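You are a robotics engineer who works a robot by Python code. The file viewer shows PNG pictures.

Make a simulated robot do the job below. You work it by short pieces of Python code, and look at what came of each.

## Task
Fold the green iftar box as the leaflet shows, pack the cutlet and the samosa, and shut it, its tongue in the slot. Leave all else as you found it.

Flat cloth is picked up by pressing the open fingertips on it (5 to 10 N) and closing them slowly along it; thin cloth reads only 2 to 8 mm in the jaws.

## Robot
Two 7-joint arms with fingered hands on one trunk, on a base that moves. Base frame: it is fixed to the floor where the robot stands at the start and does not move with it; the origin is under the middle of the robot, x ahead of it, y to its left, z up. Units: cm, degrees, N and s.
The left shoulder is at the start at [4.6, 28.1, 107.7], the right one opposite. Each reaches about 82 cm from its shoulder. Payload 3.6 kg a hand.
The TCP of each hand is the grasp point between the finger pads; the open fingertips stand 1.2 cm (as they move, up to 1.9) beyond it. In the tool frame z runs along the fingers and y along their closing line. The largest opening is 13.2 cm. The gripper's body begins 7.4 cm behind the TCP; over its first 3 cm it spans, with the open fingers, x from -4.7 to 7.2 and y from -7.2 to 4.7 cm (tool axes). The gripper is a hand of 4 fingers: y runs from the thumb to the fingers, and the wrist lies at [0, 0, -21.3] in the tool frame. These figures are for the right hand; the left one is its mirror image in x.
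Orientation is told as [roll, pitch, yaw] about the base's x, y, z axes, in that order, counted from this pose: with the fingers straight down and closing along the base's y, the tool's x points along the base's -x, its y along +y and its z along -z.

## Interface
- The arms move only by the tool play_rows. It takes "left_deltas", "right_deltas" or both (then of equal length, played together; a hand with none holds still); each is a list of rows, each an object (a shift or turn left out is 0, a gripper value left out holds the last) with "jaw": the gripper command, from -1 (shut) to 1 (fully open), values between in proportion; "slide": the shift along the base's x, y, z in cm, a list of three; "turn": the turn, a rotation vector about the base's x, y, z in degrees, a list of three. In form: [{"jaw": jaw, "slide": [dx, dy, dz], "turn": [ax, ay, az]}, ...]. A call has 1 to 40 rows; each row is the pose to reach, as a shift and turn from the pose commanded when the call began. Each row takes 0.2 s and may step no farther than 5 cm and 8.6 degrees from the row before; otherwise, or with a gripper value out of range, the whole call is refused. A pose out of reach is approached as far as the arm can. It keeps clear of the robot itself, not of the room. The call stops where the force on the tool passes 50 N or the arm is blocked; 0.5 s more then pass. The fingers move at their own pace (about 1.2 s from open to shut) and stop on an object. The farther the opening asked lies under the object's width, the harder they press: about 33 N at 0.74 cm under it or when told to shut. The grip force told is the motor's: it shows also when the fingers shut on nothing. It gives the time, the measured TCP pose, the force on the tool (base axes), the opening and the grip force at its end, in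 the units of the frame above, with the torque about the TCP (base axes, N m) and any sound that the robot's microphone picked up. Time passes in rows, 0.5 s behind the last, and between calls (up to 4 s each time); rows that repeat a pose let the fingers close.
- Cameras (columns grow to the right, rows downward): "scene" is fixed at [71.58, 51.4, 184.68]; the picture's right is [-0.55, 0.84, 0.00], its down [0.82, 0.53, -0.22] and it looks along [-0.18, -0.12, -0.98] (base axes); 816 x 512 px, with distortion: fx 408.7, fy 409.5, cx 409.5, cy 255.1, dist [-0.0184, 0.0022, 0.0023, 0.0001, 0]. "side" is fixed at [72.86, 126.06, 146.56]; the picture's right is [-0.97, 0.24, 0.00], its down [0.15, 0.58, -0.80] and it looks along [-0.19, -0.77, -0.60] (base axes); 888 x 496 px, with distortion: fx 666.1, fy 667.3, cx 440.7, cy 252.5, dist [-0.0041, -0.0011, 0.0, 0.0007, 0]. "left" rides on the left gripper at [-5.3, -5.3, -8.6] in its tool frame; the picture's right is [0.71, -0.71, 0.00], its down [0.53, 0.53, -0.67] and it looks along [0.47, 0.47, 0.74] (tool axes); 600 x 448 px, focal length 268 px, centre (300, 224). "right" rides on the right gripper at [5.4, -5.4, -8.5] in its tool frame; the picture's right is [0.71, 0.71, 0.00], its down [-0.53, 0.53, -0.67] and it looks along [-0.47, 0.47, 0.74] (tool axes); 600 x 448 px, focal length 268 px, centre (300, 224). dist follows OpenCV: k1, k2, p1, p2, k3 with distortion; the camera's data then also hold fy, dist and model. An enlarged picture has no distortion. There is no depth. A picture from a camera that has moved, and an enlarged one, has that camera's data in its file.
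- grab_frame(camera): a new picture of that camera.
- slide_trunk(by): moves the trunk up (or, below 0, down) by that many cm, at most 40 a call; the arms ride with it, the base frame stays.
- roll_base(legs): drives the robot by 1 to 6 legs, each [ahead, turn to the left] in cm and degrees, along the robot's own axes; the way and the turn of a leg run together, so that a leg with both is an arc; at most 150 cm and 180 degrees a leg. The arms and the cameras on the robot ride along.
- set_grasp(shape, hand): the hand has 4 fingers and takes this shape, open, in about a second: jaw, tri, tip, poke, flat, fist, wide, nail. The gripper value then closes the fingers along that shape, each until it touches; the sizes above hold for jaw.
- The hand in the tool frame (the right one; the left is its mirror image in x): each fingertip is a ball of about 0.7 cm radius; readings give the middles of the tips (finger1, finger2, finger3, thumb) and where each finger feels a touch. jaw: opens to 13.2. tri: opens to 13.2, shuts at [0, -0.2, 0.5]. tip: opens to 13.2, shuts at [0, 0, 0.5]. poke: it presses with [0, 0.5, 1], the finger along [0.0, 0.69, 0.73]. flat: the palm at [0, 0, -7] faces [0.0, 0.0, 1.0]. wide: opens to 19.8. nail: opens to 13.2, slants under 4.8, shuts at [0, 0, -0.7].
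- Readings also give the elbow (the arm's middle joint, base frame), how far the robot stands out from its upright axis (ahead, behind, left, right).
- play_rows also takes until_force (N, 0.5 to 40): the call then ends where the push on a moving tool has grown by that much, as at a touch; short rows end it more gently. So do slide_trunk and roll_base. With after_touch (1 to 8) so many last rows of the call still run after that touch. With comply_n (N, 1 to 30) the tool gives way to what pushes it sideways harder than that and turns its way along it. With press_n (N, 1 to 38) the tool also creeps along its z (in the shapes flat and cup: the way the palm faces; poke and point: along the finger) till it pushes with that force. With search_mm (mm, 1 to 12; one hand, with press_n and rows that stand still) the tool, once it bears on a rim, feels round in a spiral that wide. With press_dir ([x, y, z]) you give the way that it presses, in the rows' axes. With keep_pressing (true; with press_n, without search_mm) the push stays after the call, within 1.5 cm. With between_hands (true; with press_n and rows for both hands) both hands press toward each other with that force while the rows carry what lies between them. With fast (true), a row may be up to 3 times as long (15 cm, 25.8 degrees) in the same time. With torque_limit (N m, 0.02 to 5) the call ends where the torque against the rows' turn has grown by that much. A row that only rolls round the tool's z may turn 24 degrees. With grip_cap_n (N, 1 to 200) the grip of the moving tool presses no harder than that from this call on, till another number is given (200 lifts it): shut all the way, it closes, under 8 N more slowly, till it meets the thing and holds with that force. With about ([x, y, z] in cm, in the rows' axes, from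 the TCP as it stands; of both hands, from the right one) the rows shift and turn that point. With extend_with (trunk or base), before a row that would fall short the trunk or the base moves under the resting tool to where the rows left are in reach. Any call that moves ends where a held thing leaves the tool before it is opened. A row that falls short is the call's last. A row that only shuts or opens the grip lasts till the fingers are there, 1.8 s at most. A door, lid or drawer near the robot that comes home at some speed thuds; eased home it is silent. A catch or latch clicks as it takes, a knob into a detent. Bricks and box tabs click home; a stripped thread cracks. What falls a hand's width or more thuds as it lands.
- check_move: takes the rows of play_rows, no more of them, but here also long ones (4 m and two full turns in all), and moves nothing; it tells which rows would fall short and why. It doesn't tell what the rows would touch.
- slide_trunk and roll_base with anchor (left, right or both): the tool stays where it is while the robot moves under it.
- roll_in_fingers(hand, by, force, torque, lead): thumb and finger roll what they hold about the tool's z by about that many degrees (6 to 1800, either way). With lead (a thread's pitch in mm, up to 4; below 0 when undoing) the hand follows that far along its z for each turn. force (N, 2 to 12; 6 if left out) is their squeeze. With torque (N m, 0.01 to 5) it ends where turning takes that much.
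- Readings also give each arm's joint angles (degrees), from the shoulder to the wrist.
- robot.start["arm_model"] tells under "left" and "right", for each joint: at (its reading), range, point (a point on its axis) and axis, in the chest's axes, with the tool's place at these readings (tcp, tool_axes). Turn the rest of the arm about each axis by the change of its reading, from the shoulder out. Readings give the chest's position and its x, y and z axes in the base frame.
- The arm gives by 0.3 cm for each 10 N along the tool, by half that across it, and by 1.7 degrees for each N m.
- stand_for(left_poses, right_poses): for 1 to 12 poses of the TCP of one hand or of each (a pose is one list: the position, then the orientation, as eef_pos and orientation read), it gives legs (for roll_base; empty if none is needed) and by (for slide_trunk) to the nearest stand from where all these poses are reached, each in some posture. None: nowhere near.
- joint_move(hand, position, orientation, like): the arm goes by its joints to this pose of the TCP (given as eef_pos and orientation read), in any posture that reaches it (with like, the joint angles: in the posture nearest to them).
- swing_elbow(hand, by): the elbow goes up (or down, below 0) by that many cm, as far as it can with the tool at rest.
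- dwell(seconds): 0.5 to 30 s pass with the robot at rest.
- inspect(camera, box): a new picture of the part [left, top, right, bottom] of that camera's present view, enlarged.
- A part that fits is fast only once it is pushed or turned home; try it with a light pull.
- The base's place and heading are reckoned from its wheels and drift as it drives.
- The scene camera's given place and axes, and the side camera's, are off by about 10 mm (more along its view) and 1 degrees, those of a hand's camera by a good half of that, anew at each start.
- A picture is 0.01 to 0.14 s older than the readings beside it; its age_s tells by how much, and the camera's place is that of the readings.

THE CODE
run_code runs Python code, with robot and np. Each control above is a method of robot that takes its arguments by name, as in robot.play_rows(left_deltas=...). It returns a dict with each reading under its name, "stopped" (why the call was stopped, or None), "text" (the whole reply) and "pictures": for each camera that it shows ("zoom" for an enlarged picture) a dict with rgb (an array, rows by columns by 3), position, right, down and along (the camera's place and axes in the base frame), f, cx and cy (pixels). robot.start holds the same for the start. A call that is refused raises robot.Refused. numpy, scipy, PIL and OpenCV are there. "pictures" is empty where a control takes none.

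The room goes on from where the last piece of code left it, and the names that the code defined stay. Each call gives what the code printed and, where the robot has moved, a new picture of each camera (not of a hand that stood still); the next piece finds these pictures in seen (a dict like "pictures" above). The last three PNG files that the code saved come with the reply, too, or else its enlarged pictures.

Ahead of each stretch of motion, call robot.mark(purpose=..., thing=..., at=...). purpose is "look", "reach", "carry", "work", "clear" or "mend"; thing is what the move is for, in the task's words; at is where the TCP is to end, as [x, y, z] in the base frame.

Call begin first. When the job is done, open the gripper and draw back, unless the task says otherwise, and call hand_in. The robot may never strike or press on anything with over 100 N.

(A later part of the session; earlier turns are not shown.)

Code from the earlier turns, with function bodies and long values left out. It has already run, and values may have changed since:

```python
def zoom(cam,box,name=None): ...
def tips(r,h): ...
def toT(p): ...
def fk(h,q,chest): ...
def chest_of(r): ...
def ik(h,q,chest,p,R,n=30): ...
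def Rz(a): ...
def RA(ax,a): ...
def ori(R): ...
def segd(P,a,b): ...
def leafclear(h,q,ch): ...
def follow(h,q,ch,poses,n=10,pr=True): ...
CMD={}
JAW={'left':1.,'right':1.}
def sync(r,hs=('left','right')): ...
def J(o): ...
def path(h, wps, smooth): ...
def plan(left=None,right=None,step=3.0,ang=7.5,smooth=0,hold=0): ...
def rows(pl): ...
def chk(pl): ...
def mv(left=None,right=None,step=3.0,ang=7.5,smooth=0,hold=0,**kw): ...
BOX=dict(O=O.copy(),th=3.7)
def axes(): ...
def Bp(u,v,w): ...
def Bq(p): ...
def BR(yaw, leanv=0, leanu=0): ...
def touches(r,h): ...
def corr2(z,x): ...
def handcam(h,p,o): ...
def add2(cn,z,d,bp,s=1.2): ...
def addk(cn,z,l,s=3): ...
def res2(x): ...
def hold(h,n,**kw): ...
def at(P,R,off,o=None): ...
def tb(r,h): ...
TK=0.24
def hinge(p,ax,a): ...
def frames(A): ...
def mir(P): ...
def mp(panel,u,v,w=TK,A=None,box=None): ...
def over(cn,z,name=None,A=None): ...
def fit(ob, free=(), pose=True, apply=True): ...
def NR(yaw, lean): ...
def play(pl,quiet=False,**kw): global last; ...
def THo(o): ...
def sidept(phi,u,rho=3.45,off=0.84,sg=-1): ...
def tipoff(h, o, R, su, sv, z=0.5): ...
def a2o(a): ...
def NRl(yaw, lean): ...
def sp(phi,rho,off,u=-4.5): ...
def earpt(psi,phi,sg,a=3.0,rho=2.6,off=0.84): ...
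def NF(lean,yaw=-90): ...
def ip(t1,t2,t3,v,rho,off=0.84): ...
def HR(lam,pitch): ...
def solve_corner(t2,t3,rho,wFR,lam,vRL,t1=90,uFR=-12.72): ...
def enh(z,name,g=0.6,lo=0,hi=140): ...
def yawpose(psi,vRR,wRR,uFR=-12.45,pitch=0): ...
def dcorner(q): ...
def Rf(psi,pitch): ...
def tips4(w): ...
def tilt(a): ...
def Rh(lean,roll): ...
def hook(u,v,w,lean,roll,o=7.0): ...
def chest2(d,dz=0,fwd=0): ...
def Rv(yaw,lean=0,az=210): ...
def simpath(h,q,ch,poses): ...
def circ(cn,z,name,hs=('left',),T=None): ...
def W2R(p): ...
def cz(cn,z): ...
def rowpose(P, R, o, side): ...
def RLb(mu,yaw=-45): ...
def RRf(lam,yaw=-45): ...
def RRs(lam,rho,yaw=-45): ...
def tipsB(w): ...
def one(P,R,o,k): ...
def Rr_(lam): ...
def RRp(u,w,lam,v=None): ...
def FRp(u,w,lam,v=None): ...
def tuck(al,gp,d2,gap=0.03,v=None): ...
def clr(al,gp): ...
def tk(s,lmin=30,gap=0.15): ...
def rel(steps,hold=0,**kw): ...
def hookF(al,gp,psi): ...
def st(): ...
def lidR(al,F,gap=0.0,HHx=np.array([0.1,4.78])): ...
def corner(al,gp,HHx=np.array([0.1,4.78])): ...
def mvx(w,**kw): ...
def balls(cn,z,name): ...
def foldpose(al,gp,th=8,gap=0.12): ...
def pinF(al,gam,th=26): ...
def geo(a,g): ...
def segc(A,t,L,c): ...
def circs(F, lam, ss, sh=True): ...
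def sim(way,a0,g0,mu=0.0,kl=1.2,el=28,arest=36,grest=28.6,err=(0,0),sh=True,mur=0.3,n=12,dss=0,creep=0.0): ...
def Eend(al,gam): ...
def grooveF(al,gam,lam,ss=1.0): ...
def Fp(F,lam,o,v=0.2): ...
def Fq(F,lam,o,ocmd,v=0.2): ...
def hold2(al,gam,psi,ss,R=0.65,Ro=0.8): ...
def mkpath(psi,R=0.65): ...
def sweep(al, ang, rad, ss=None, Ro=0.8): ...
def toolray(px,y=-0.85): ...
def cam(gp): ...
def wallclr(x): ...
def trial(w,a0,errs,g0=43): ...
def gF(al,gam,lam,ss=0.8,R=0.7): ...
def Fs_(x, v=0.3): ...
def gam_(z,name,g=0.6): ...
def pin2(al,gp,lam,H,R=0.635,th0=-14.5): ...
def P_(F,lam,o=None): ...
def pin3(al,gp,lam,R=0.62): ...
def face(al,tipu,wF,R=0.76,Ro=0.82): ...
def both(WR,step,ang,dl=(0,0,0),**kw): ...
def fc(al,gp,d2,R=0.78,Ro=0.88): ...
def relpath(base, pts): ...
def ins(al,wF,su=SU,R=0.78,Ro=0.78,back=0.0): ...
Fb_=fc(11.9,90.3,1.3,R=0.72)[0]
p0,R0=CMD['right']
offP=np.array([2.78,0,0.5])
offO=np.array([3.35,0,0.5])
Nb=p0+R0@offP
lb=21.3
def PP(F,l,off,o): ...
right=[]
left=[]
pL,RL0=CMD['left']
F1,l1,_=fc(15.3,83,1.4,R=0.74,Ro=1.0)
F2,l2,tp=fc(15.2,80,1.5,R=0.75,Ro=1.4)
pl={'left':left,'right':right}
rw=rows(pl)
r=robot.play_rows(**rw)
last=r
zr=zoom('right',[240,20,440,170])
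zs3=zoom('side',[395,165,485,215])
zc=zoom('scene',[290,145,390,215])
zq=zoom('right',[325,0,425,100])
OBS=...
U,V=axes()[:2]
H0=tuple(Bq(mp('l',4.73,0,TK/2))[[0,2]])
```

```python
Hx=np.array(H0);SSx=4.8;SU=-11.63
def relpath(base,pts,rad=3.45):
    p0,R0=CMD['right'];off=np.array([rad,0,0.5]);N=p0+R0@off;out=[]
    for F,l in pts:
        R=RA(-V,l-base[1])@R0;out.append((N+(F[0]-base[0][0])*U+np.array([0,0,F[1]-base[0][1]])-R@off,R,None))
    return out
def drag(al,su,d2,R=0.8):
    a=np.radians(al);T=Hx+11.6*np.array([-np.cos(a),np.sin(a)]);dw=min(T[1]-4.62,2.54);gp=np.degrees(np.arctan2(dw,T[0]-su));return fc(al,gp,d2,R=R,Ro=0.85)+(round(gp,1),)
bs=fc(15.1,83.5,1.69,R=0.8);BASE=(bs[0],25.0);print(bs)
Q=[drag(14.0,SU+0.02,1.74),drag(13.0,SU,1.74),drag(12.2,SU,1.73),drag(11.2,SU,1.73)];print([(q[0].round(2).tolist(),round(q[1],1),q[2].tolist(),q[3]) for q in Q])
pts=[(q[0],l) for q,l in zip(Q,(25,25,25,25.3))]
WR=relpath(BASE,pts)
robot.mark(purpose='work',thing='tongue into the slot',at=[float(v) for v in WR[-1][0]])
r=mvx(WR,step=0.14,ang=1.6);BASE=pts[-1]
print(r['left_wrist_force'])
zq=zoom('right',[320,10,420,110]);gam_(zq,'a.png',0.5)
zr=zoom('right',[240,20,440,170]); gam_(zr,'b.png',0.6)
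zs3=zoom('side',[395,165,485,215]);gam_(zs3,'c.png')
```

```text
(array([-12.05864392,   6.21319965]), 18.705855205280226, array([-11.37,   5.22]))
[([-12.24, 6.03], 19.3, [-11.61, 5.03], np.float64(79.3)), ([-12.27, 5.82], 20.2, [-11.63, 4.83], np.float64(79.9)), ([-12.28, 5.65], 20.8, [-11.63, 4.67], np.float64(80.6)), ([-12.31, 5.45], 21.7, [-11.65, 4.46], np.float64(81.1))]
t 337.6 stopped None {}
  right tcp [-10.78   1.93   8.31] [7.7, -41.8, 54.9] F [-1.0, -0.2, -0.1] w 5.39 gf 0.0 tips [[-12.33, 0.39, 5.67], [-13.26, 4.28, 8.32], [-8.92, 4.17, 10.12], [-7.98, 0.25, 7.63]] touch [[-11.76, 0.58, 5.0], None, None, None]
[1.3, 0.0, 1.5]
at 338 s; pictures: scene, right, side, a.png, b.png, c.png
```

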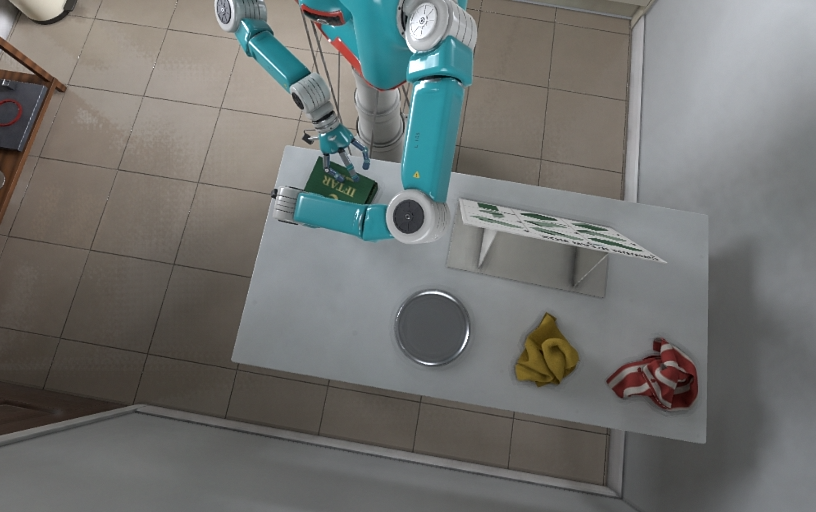

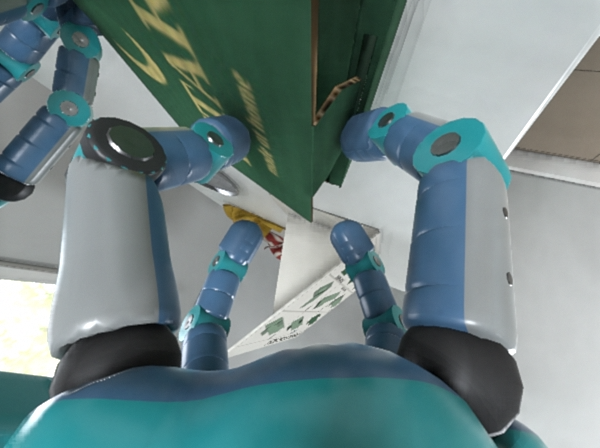

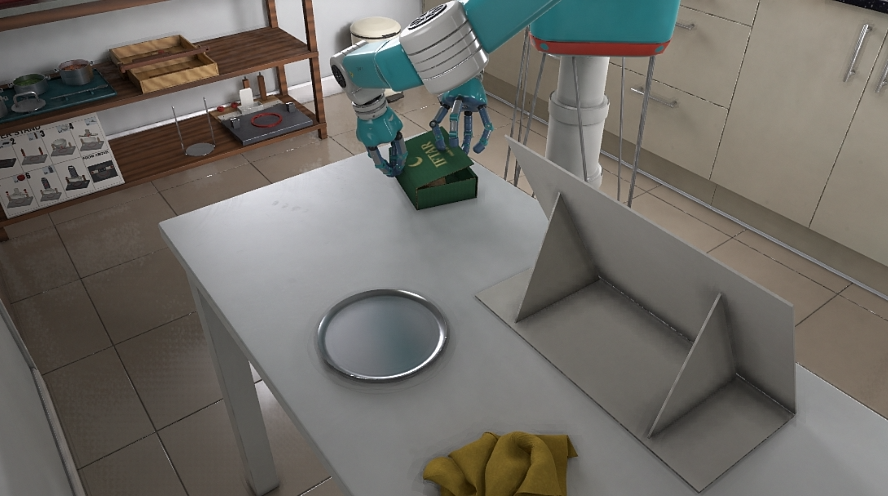

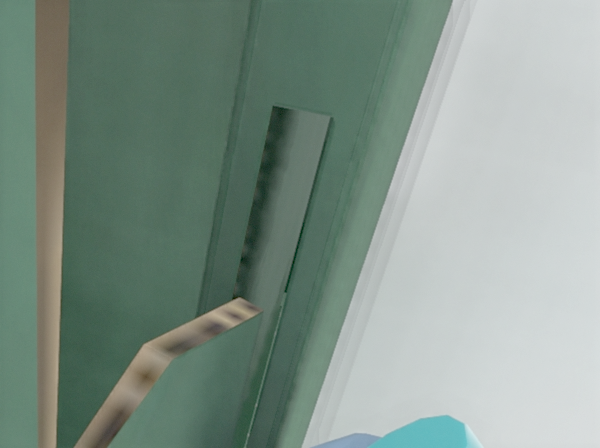

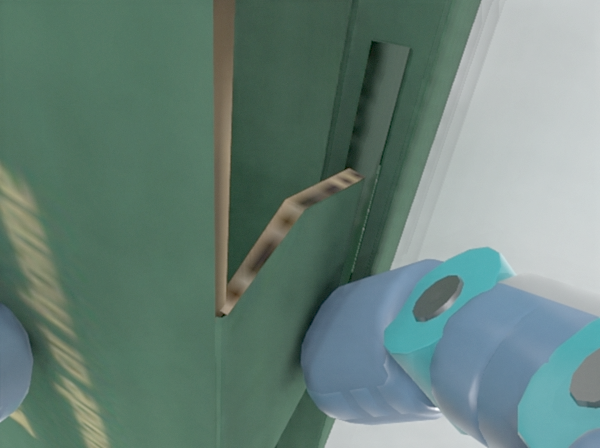

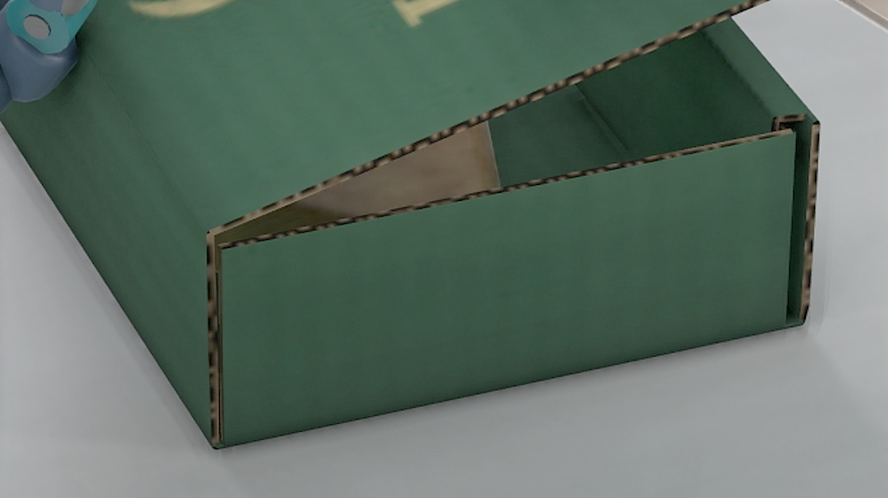

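```python
zs=zoom('side',[430,140,490,185]); gam_(zs,'a.png',0.6)
zq2=zoom('right',[335,55,385,105]);gam_(zq2,'b.png',0.5)
OBS=[('side',zs3,{('sL',-0.04,12.49,0):(221,248),('sL',-11.46,12.49,0):(794,133),('f',-16.24,8.2,TK/2):(815,124),('f',-11.85,8.2,TK/2):(804,321),('b',4.73,8.1,TK/2):(210,236),('b',0.1,8.1,TK/2):(216,446)}),
 ('right',zr,{('g',16.33,-2.81,TK/2):(223,313),('g',17.52,-2.81,TK/2):(294,204),('g',18.91,-1.81,TK/2):(356,174),('st',-16.39,-3,0):(411,47),('st',-16.76,-3,0):(372,41)})]
fit(OBS,free=('b','l','g'));U,V=axes()[:2];H0=tuple(Bq(mp('l',4.73,0,TK/2))[[0,2]]);print('H0',np.round(H0,2));st()
over('side',zs,'c.png');
```

```text
pose [52.81 16.52] 7.41 {'b': 90.1, 'l': 76.4, 'g': 93.9} res [ 0.01 -0.07  0.01 -0.11  0.01 -0.04 -0.   -0.01  0.01 -0.09 -0.   -0.05
 -0.01 -0.04  0.    0.02 -0.01  0.   -0.03  0.07 -0.05  0.04]
H0 [0.09 4.78]
al 13.5 gp 80.4 gam 93.9 T [-11.19   0.     7.49] tip [-11.62  -0.     4.95] F [-12.28   0.52   5.67] along -0.6 norm 0.65 psi -43.0
at 338 s; pictures: a.png, b.png, c.png
```

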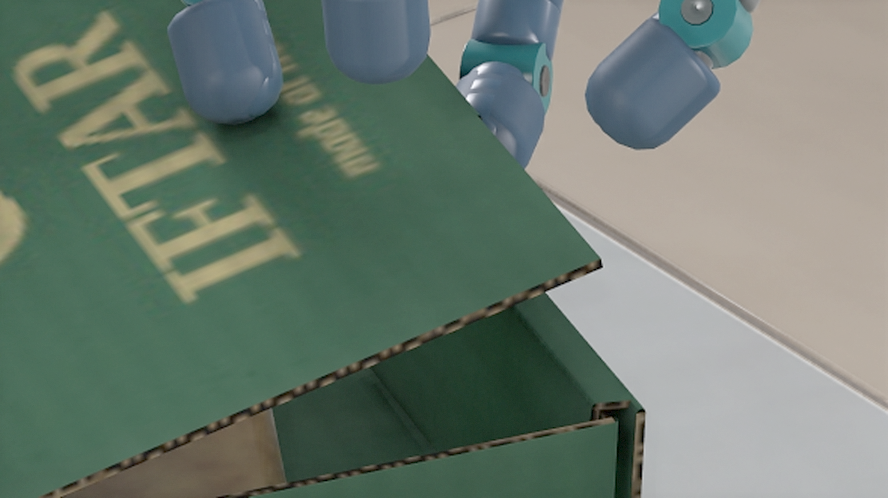

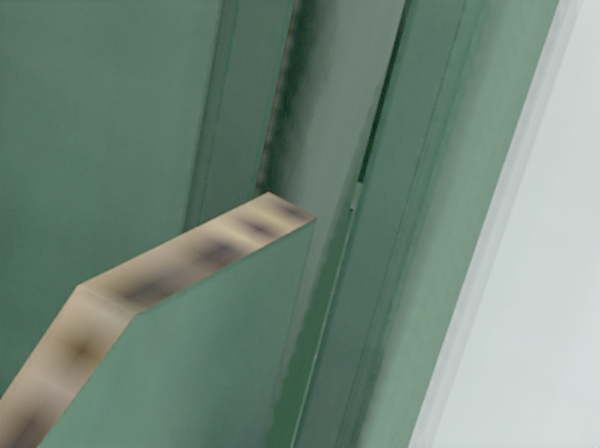

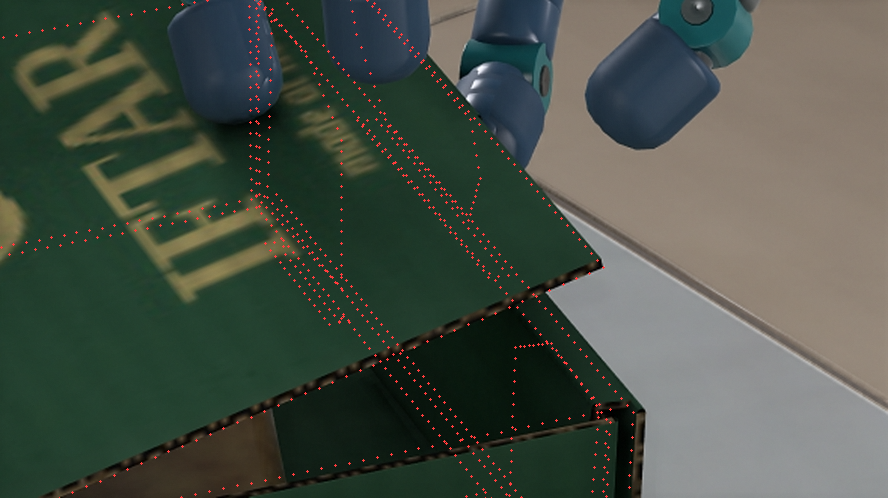

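```python
Hx=np.array(H0);SSx=4.78
bs=fc(13.5,80.4,1.98,R=0.8,Ro=0.9);BASE=(bs[0],bs[1]);wF=bs[0][1]+0.02;print(bs)
P=[ins(a,wF,su=-11.66,R=0.8,Ro=0.85) for a in(12.8,11.9,11.0,9.9)];print([(x[0].round(2).tolist(),round(x[1],1))+x[2:] for x in P])
WR=relpath(BASE,[x[:2] for x in P])
robot.mark(purpose='work',thing='tongue into the slot',at=[float(v) for v in WR[-1][0]])
r=play({'right':[(p,R,JAW['right']) for p,R,_ in WR]});BASE=P[-1][:2]
if r['stopped'] is None: CMD['right']=WR[-1][:2]
print(r['left_wrist_force'])
zq=zoom('right',[320,10,420,110]);gam_(zq,'a.png',0.5)
zr=zoom('right',[240,20,440,170]); gam_(zr,'b.png',0.6)
zs3=zoom('side',[395,160,490,215]);gam_(zs3,'c.png')
```

```text
(array([-12.30777288,   5.66909976]), 24.301993170931386, array([-11.62,   4.92]))
[([-12.32, 5.69], 21.8, 80.2, 1.82, [-11.67, 4.79]), ([-12.3, 5.69], 19.9, 81.0, 1.63, [-11.67, 4.6]), ([-12.3, 5.69], 18.1, 81.4, 1.44, [-11.68, 4.42]), ([-12.31, 5.69], 16.0, 81.6, 1.21, [-11.72, 4.2])]
t 338.9 stopped None {}
  right tcp [-10.24   1.98   8.4 ] [14.4, -36.2, 51.0] F [-0.1, -2.8, 7.1] w 5.33 gf 0.0 tips [[-12.12, 0.4, 5.89], [-12.71, 4.32, 8.72], [-8.17, 4.25, 9.93], [-7.54, 0.31, 7.36]] touch [[-11.67, 0.43, 5.47], None, None, [-7.44, 0.35, 6.5]]
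[1.5, -0.5, 0.2]
at 339 s; pictures: scene, right, side, a.png, b.png, c.png
```

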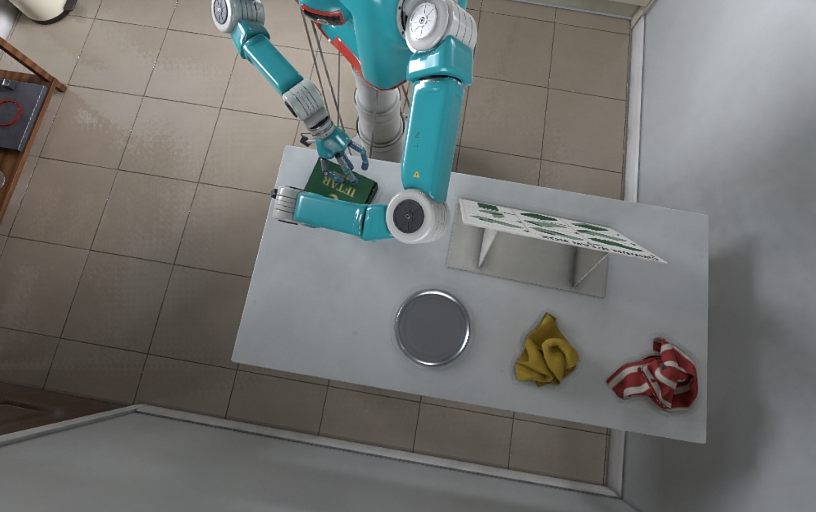

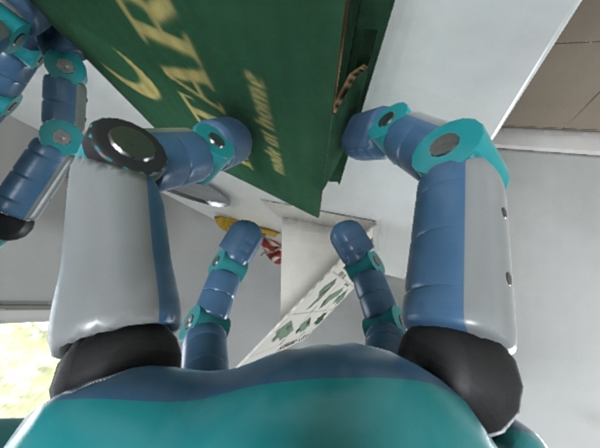

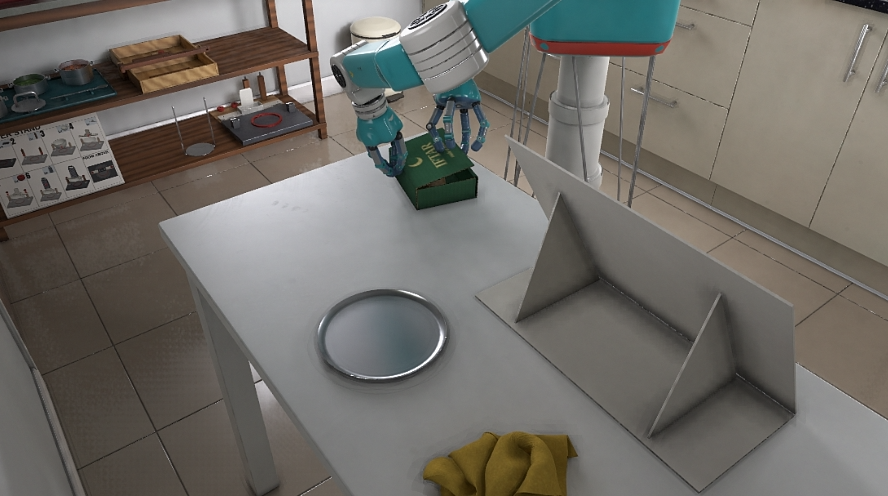

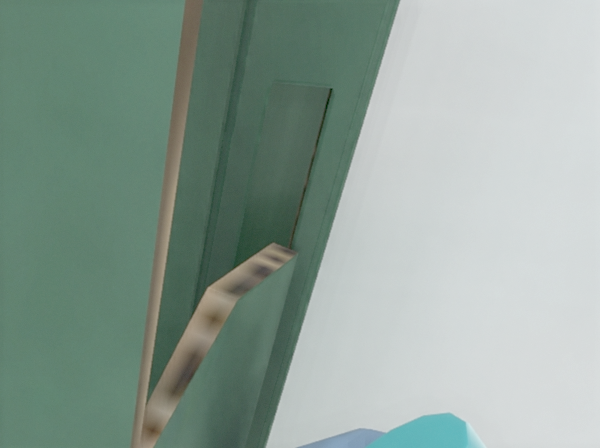

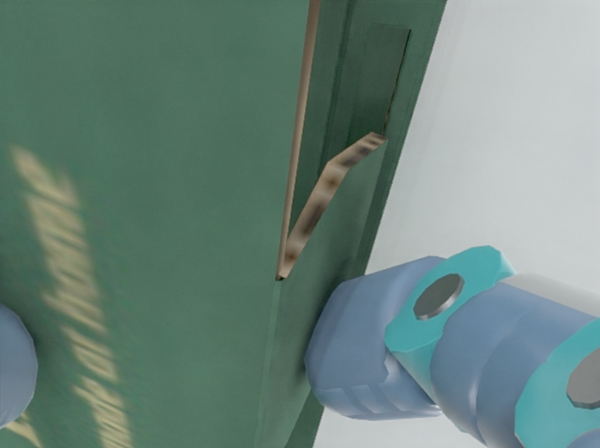

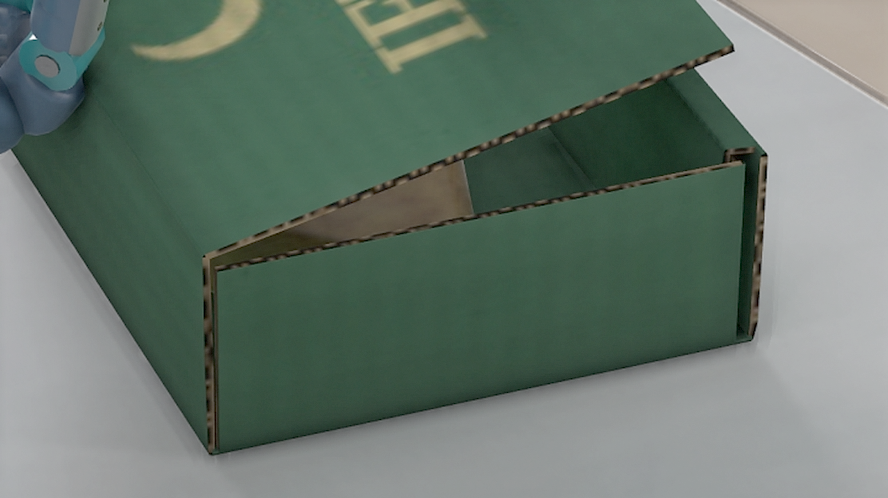

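```python
p0,R0=CMD['right'];WR=[(p0+s*U,R0,JAW['right']) for s in(0.07,0.14)]
robot.mark(purpose='work',thing='tongue into the slot',at=[float(v) for v in WR[-1][0]])
r=play({'right':WR})
if r['stopped'] is None: CMD['right']=WR[-1][:2]
print(r['left_wrist_force'],r['right_fingertips'])
zq=zoom('right',[320,10,420,110]);gam_(zq,'a.png',0.5)
zr=zoom('right',[240,20,440,170]); gam_(zr,'b.png',0.6)
zs3=zoom('side',[395,160,490,215]);gam_(zs3,'c.png')
```

```text
t 339.6 stopped None {}
  right tcp [-10.22   2.01   8.37] [14.6, -36.1, 51.0] F [-2.3, -1.2, 6.5] w 5.46 gf 0.1 tips [[-12.19, 0.43, 5.93], [-12.69, 4.34, 8.7], [-8.14, 4.28, 9.9], [-7.52, 0.35, 7.32]] touch [[-11.61, 0.52, 5.35], None, None, [-7.43, 0.39, 6.46]]
[2.4, 0.1, 0.1] [[3.47, 0.08, 0.53], [-0.05, 3.38, 0.49], [-3.38, 0.06, 0.61], [-0.04, -3.3, 0.51]]
at 340 s; pictures: scene, side, a.png, b.png, c.png
```

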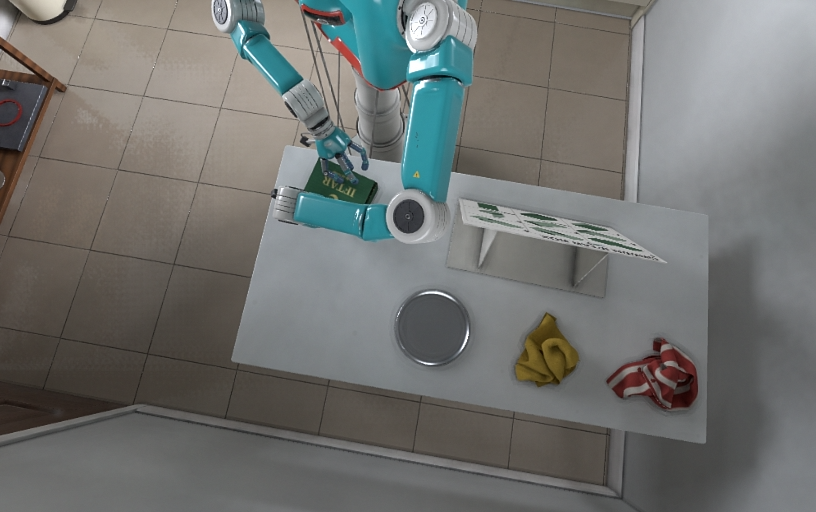

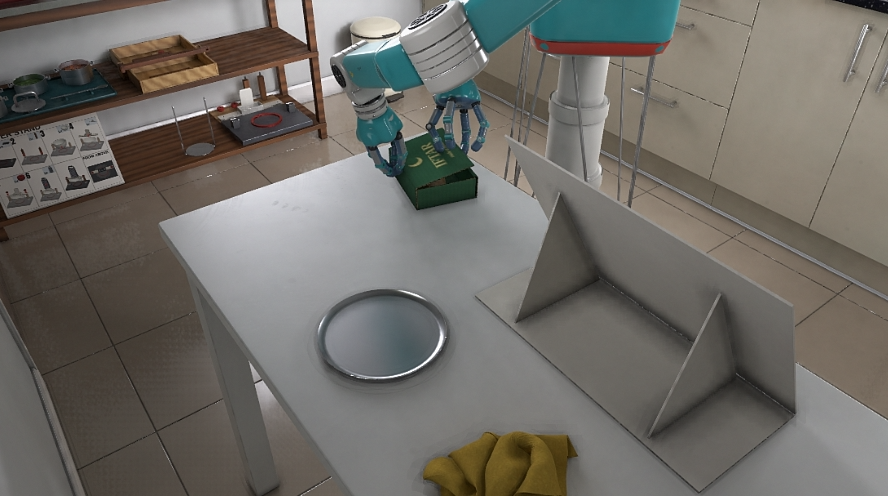

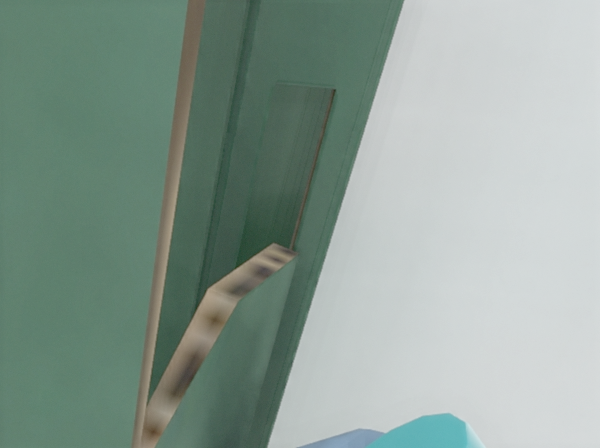

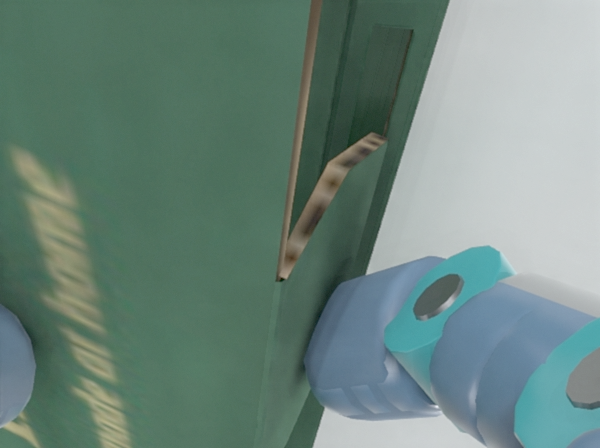

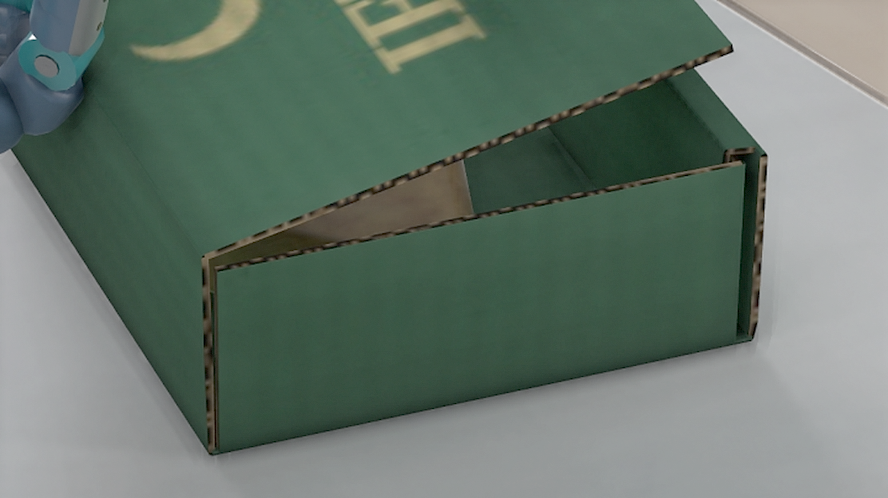

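```python
p0,R0=CMD['right'];WR=[(p0+s*U+[0,0,z],R0,JAW['right']) for s,z in((0.09,0.08),(0.18,0.1))]
robot.mark(purpose='work',thing='tongue into the slot',at=[float(v) for v in WR[-1][0]])
r=play({'right':WR})
if r['stopped'] is None: CMD['right']=WR[-1][:2]
print(r['left_wrist_force'],r['right_fingertips'])
zq=zoom('right',[320,10,420,110]);gam_(zq,'a.png',0.5)
zr=zoom('right',[240,20,440,170]); gam_(zr,'b.png',0.6)
zs3=zoom('side',[395,160,490,215]);gam_(zs3,'c.png')
```

```text
t 340.5 stopped None {}
  right tcp [-10.12   2.02   8.42] [14.9, -36.0, 50.8] F [-3.6, -1.4, 5.6] w 5.41 gf 0.0 tips [[-12.08, 0.34, 5.95], [-12.59, 4.36, 8.77], [-8.03, 4.29, 9.94], [-7.42, 0.37, 7.36]] touch [[-11.53, 0.55, 5.44], None, None, [-7.35, 0.44, 6.59]]
[3.2, 1.0, 0.1] [[3.54, 0.0, 0.5], [-0.05, 3.38, 0.49], [-3.38, 0.06, 0.61], [-0.04, -3.3, 0.51]]
at 340 s; pictures: scene, side, a.png, b.png, c.png
```

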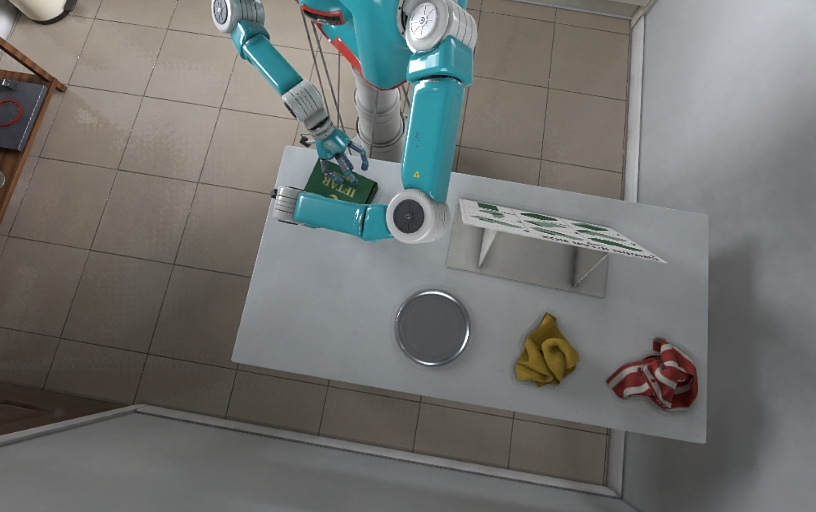

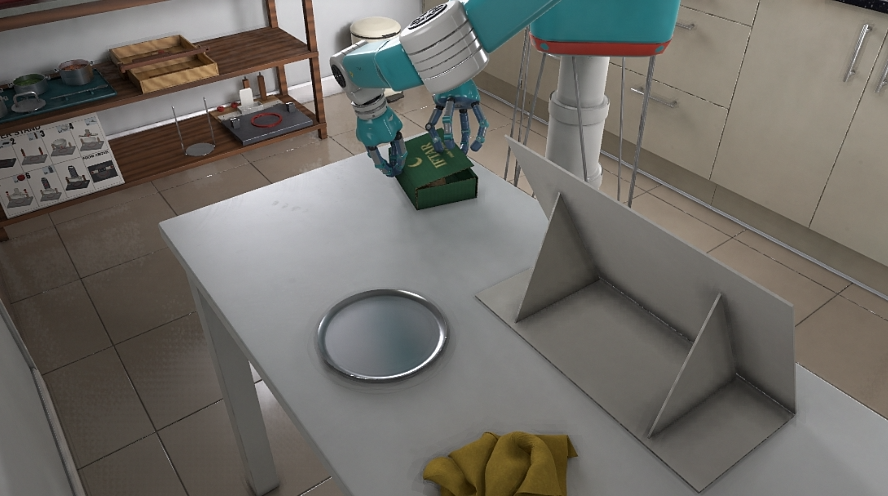

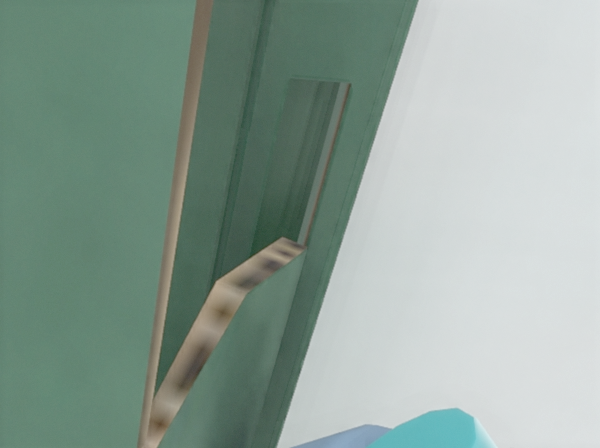

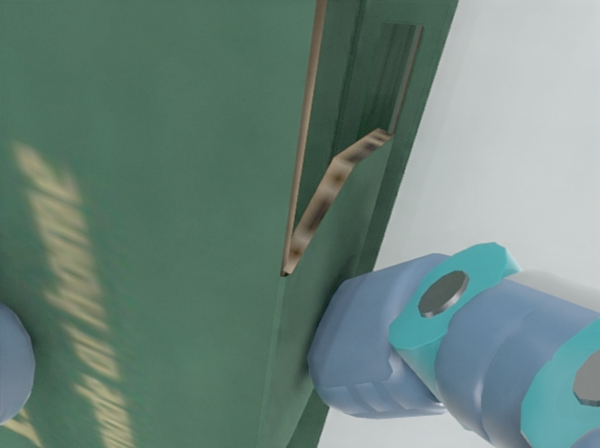

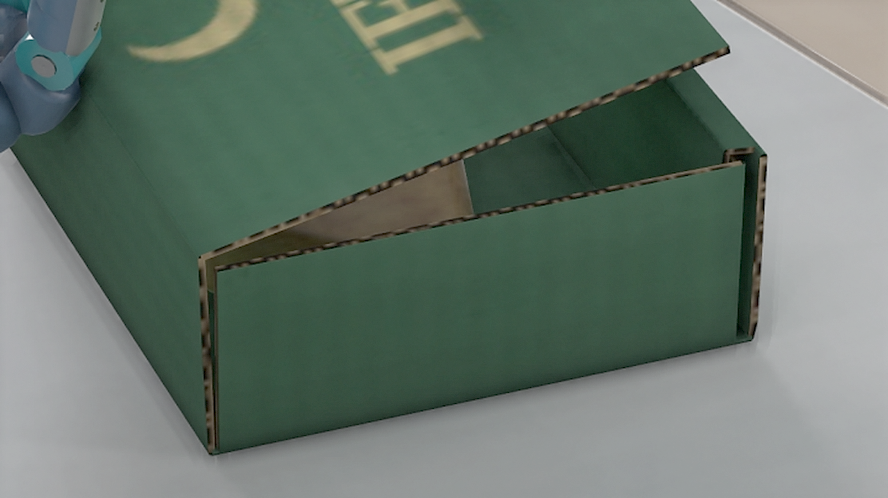

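```python
p0,R0=CMD['right'];WR=[(p0+s*U+[0,0,z],R0,JAW['right']) for s,z in((0.1,0.06),(0.2,0.08))]
robot.mark(purpose='work',thing='tongue into the slot',at=[float(v) for v in WR[-1][0]])
r=play({'right':WR})
if r['stopped'] is None: CMD['right']=WR[-1][:2]
print(r['left_wrist_force'],r['right_fingertips'])
zq=zoom('right',[320,10,420,110]);gam_(zq,'a.png',0.5)
zr=zoom('right',[240,20,440,170]); gam_(zr,'b.png',0.6)
zs3=zoom('side',[395,160,490,215]);gam_(zs3,'c.png')
```

```text
t 341.4 stopped None {}
  right tcp [-9.9   2.08  8.26] [15.1, -35.7, 50.6] F [-3.9, -0.7, 0.4] w 5.44 gf 0.1 tips [[-11.81, 0.44, 5.87], [-12.36, 4.41, 8.62], [-7.8, 4.34, 9.77], [-6.96, 0.21, 7.01]] touch [[-11.27, 0.59, 5.57], None, None, [-6.89, 0.16, 6.23]]
[2.4, -0.1, -0.2] [[3.44, -0.01, 0.49], [-0.05, 3.38, 0.49], [-3.38, 0.06, 0.61], [0.02, -3.65, 0.59]]
at 341 s; pictures: scene, side, a.png, b.png, c.png
```

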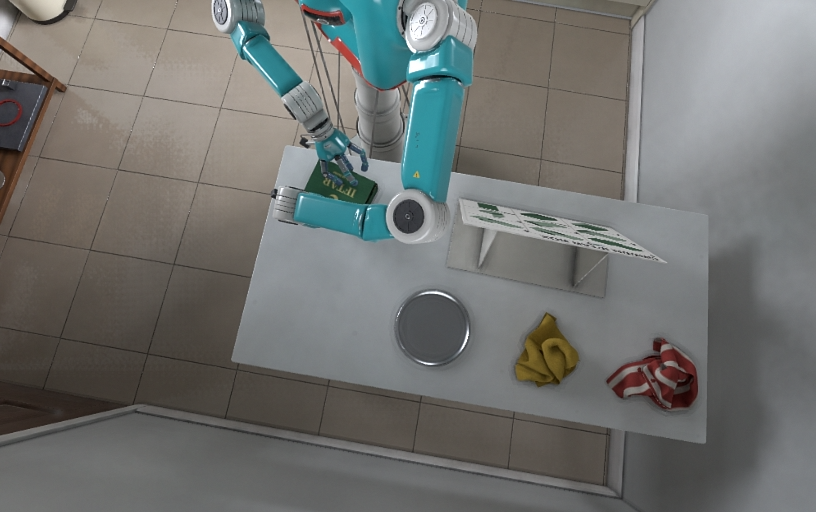

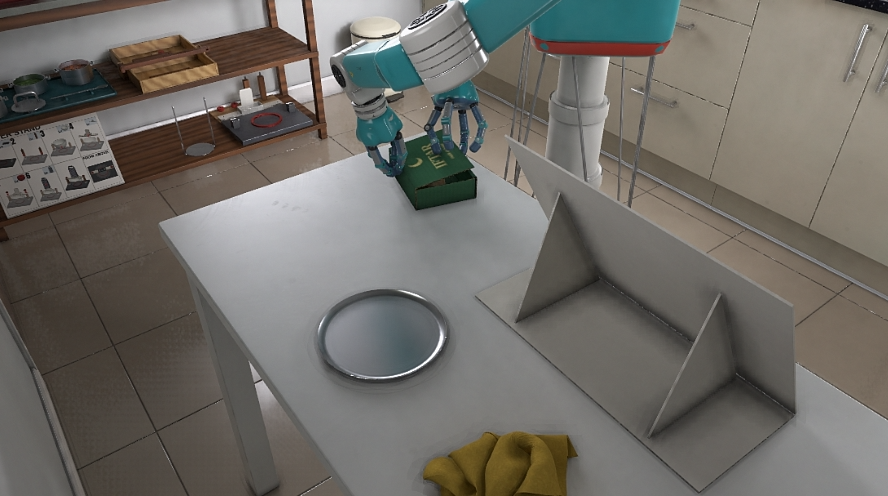

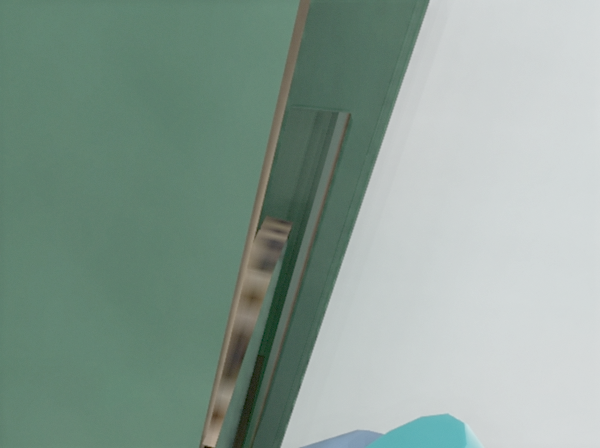

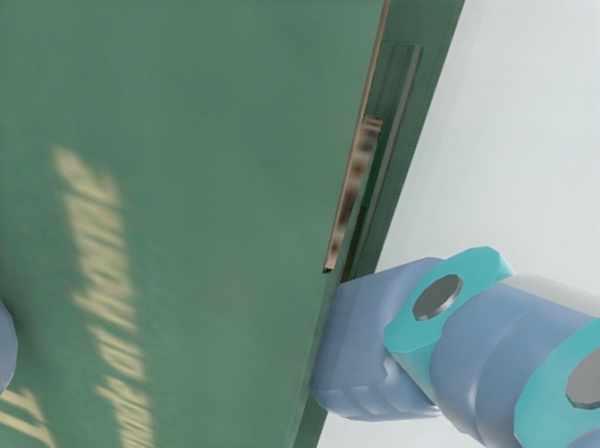

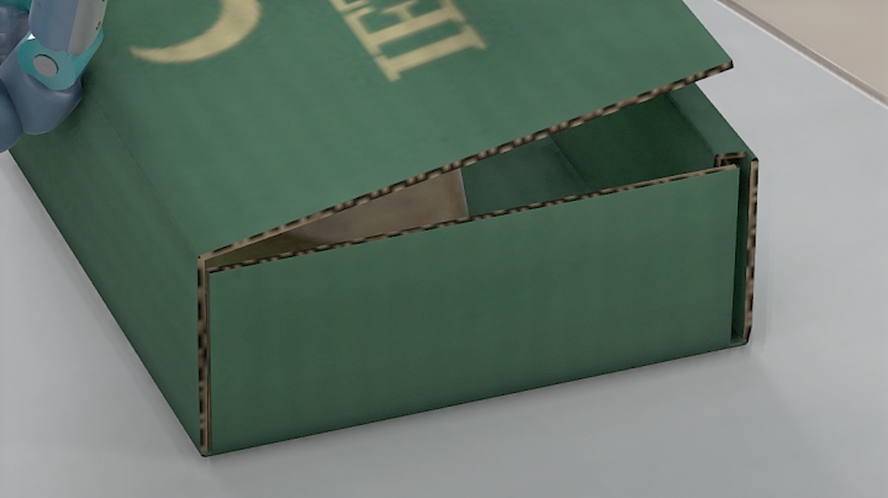

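```python
pts=[(np.array([du,dw]),dl) for du,dw,dl in[(-0.12,0,-2.5),(-0.2,0,-5.5),(-0.3,0,-8.5),(-0.38,0.02,-11.5),(-0.42,0.04,-14.5),(-0.42,0.04,-16.5)]]
WR=relpath((np.zeros(2),0),pts)
chk({'right':[(p,R,JAW['right']) for p,R,_ in WR]})
robot.mark(purpose='work',thing='lid of the iftar box, tongue into the slot',at=[float(v) for v in WR[-1][0]])
r=mvx(WR,step=0.2,ang=2.1)
print(r['left_wrist_force'],r['right_fingertips'])
zr=zoom('right',[240,0,460,170]); gam_(zr,'a.png',0.6)
zs3=zoom('side',[385,140,495,215]);gam_(zs3,'b.png')
```

```text
rows 6 every row is in reach
right fingertips at the last pose, as now bent (base frame): [[40.8, 15.4, 83.9], [40.4, 19.3, 86.6], [45.2, 19.8, 86.5], [45.7, 15.8, 83.6]]
right model q [ 51. -11. -69.  68.  64. -62. -82.] elb [ 30. -20. 105.] leaf [67.3 42.6 28.7] err 0.0
t 344.0 stopped None {}
  right tcp [-9.48  1.87  7.8 ] [27.2, -23.2, 44.4] F [1.6, -0.8, 3.6] w 5.34 gf 0.1 tips [[-11.88, 0.34, 6.11], [-11.74, 4.21, 8.84], [-7.04, 4.13, 8.66], [-7.2, 0.19, 5.97]] touch [None, None, None, [-7.36, 0.17, 5.11]]
[0.7, 0.0, 0.2] [[3.27, 0.0, 0.49], [-0.05, 3.38, 0.49], [-3.38, 0.06, 0.61], [-0.02, -3.33, 0.54]]
at 344 s; pictures: scene, right, side, a.png, b.png
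```

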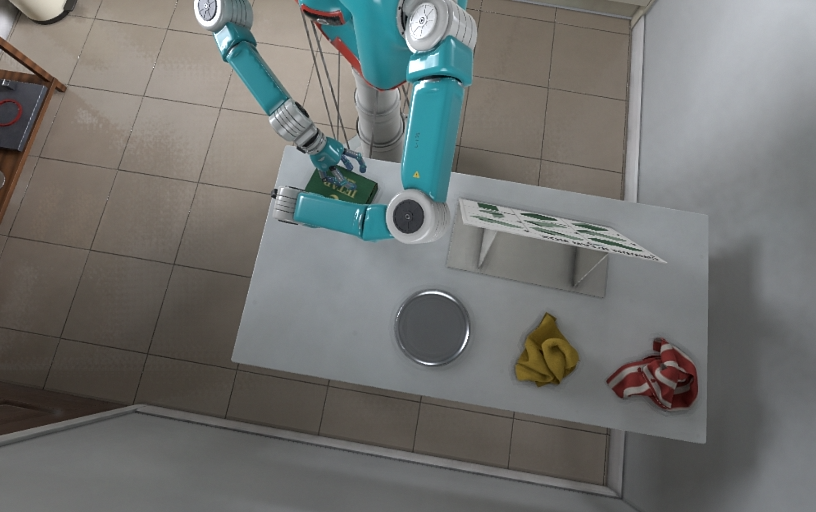

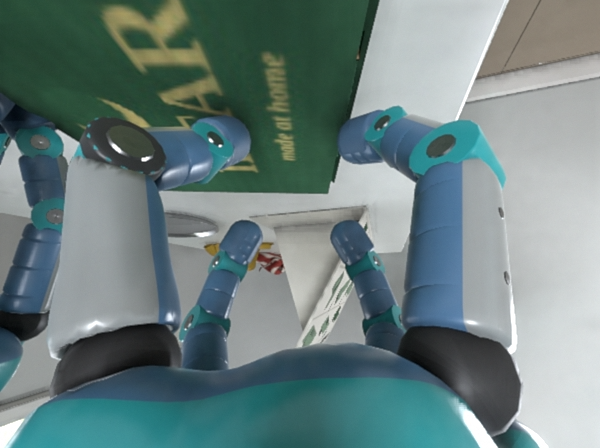

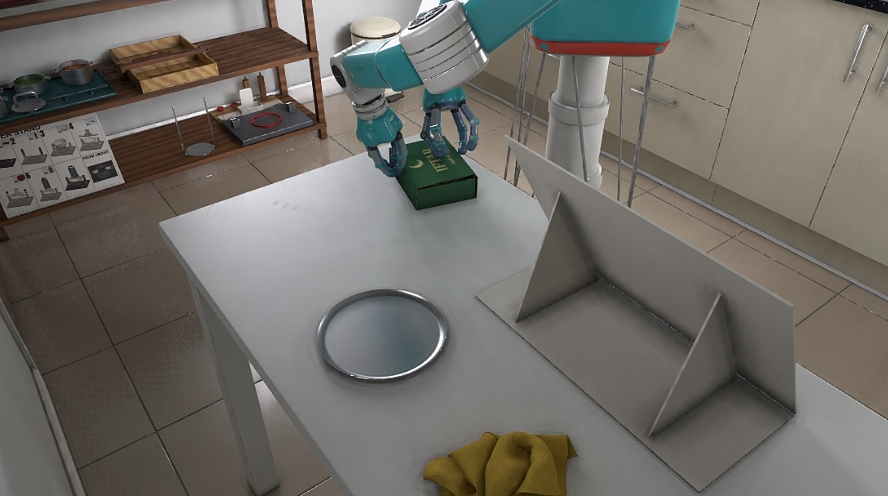

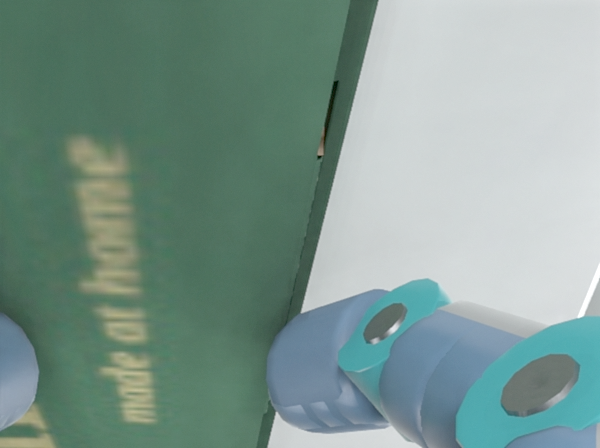

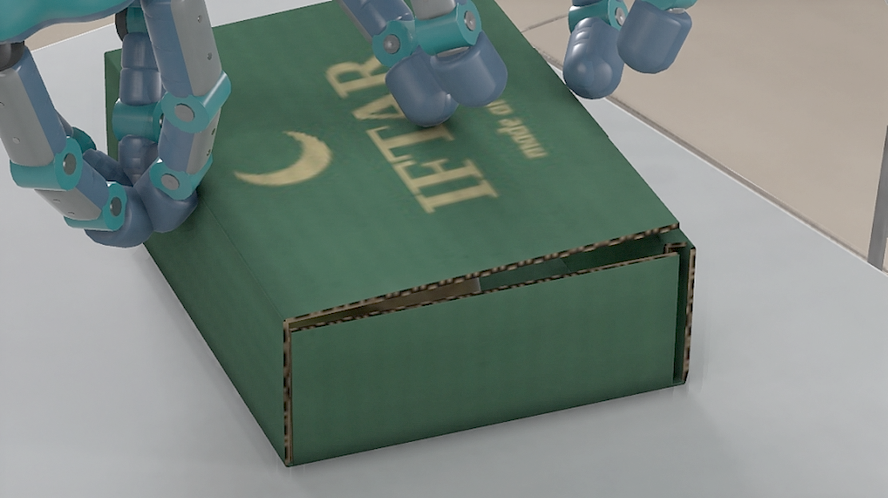

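```python
p0,R0=CMD['right']
robot.mark(purpose='work',thing='lid of the iftar box, pressed home',at=[float(v) for v in p0+[0,0,-0.4]])
r=play({'right':[(p0,R0,JAW['right'])]*4},press_n=10,press_dir=[0,0,-1])
print(r['left_wrist_force'])
zr=zoom('right',[240,0,460,170]); gam_(zr,'a.png',0.6)
zs3=zoom('side',[385,140,495,215]);gam_(zs3,'b.png')
```

```text
t 345.3 stopped None {'left_mean force': [-0.03, 0.14, 0.04], 'right_mean force': [0.87, -1.07, 5.32]}
  right tcp [-9.51  1.99  7.6 ] [27.1, -23.2, 44.4] F [1.5, -1.2, 7.5] w 5.34 gf 0.2 tips [[-12.01, 0.35, 5.79], [-11.76, 4.34, 8.63], [-7.06, 4.25, 8.46], [-7.33, 0.34, 5.89]] touch [None, None, None, [-7.36, 0.31, 4.93]]
[0.3, -0.3, -0.1]
at 345 s; pictures: scene, right, side, a.png, b.png
```

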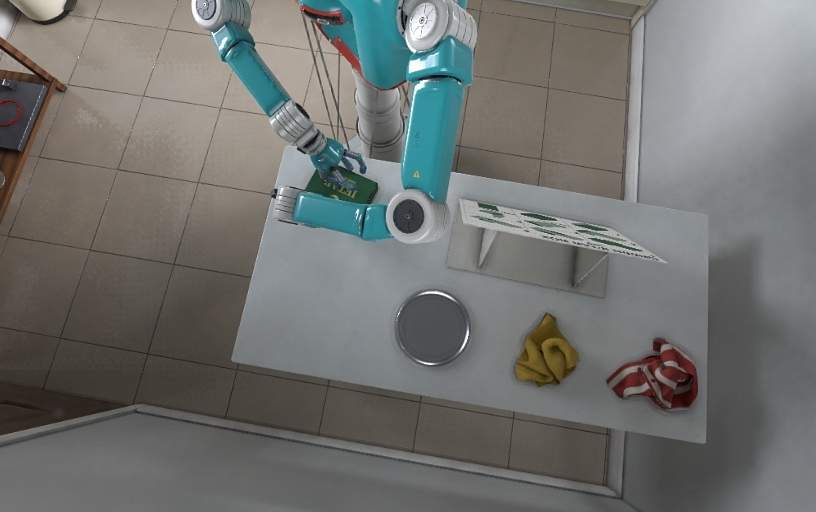

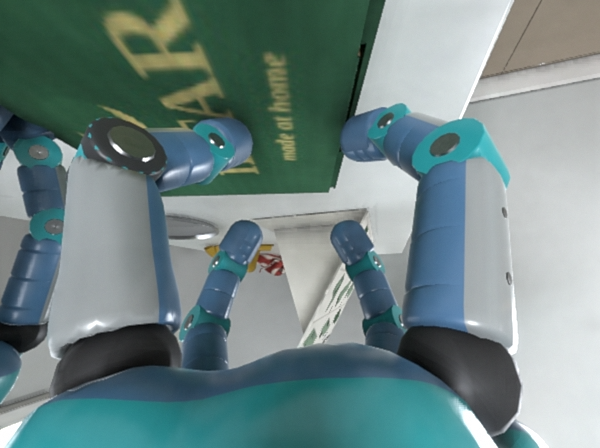

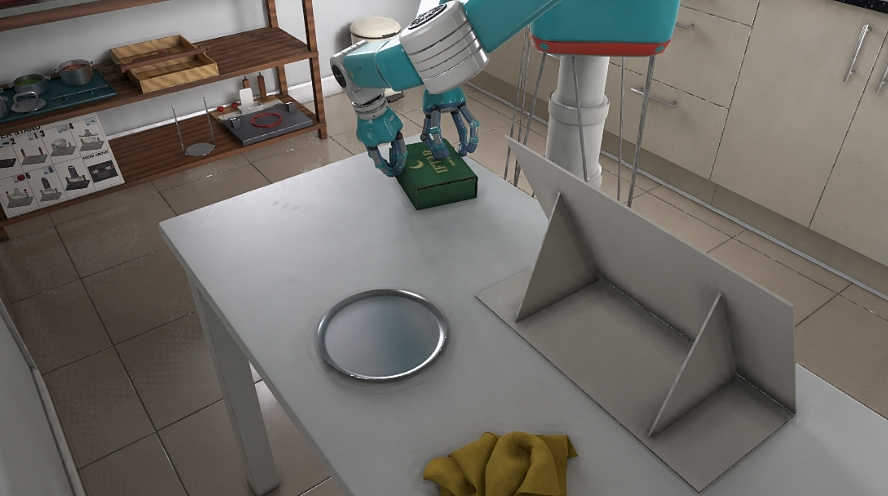

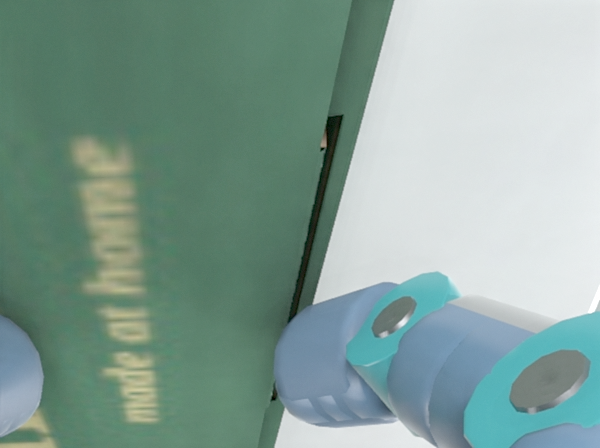

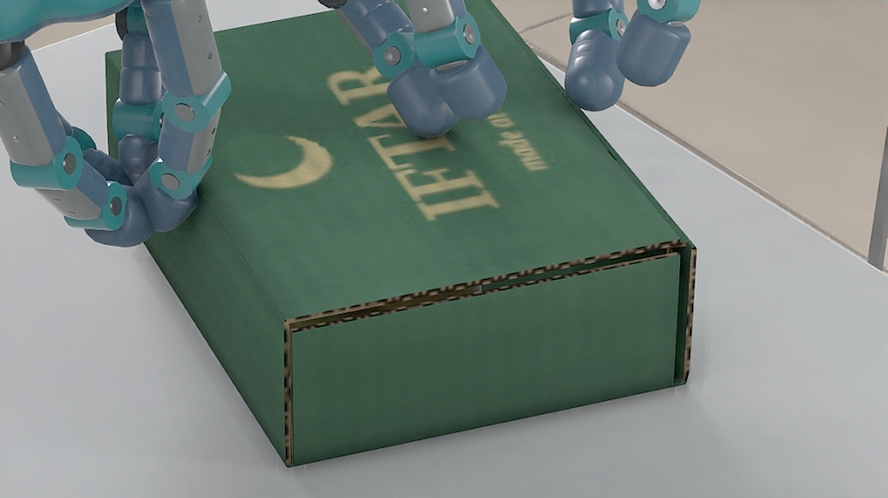

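```python
zq=zoom('side',[452,165,490,195]);gam_(zq,'a.png',0.5)
zq1=zoom('side',[440,138,480,170]);gam_(zq1,'b.png',0.5)
```

```text
at 345 s; pictures: a.png, b.png
```

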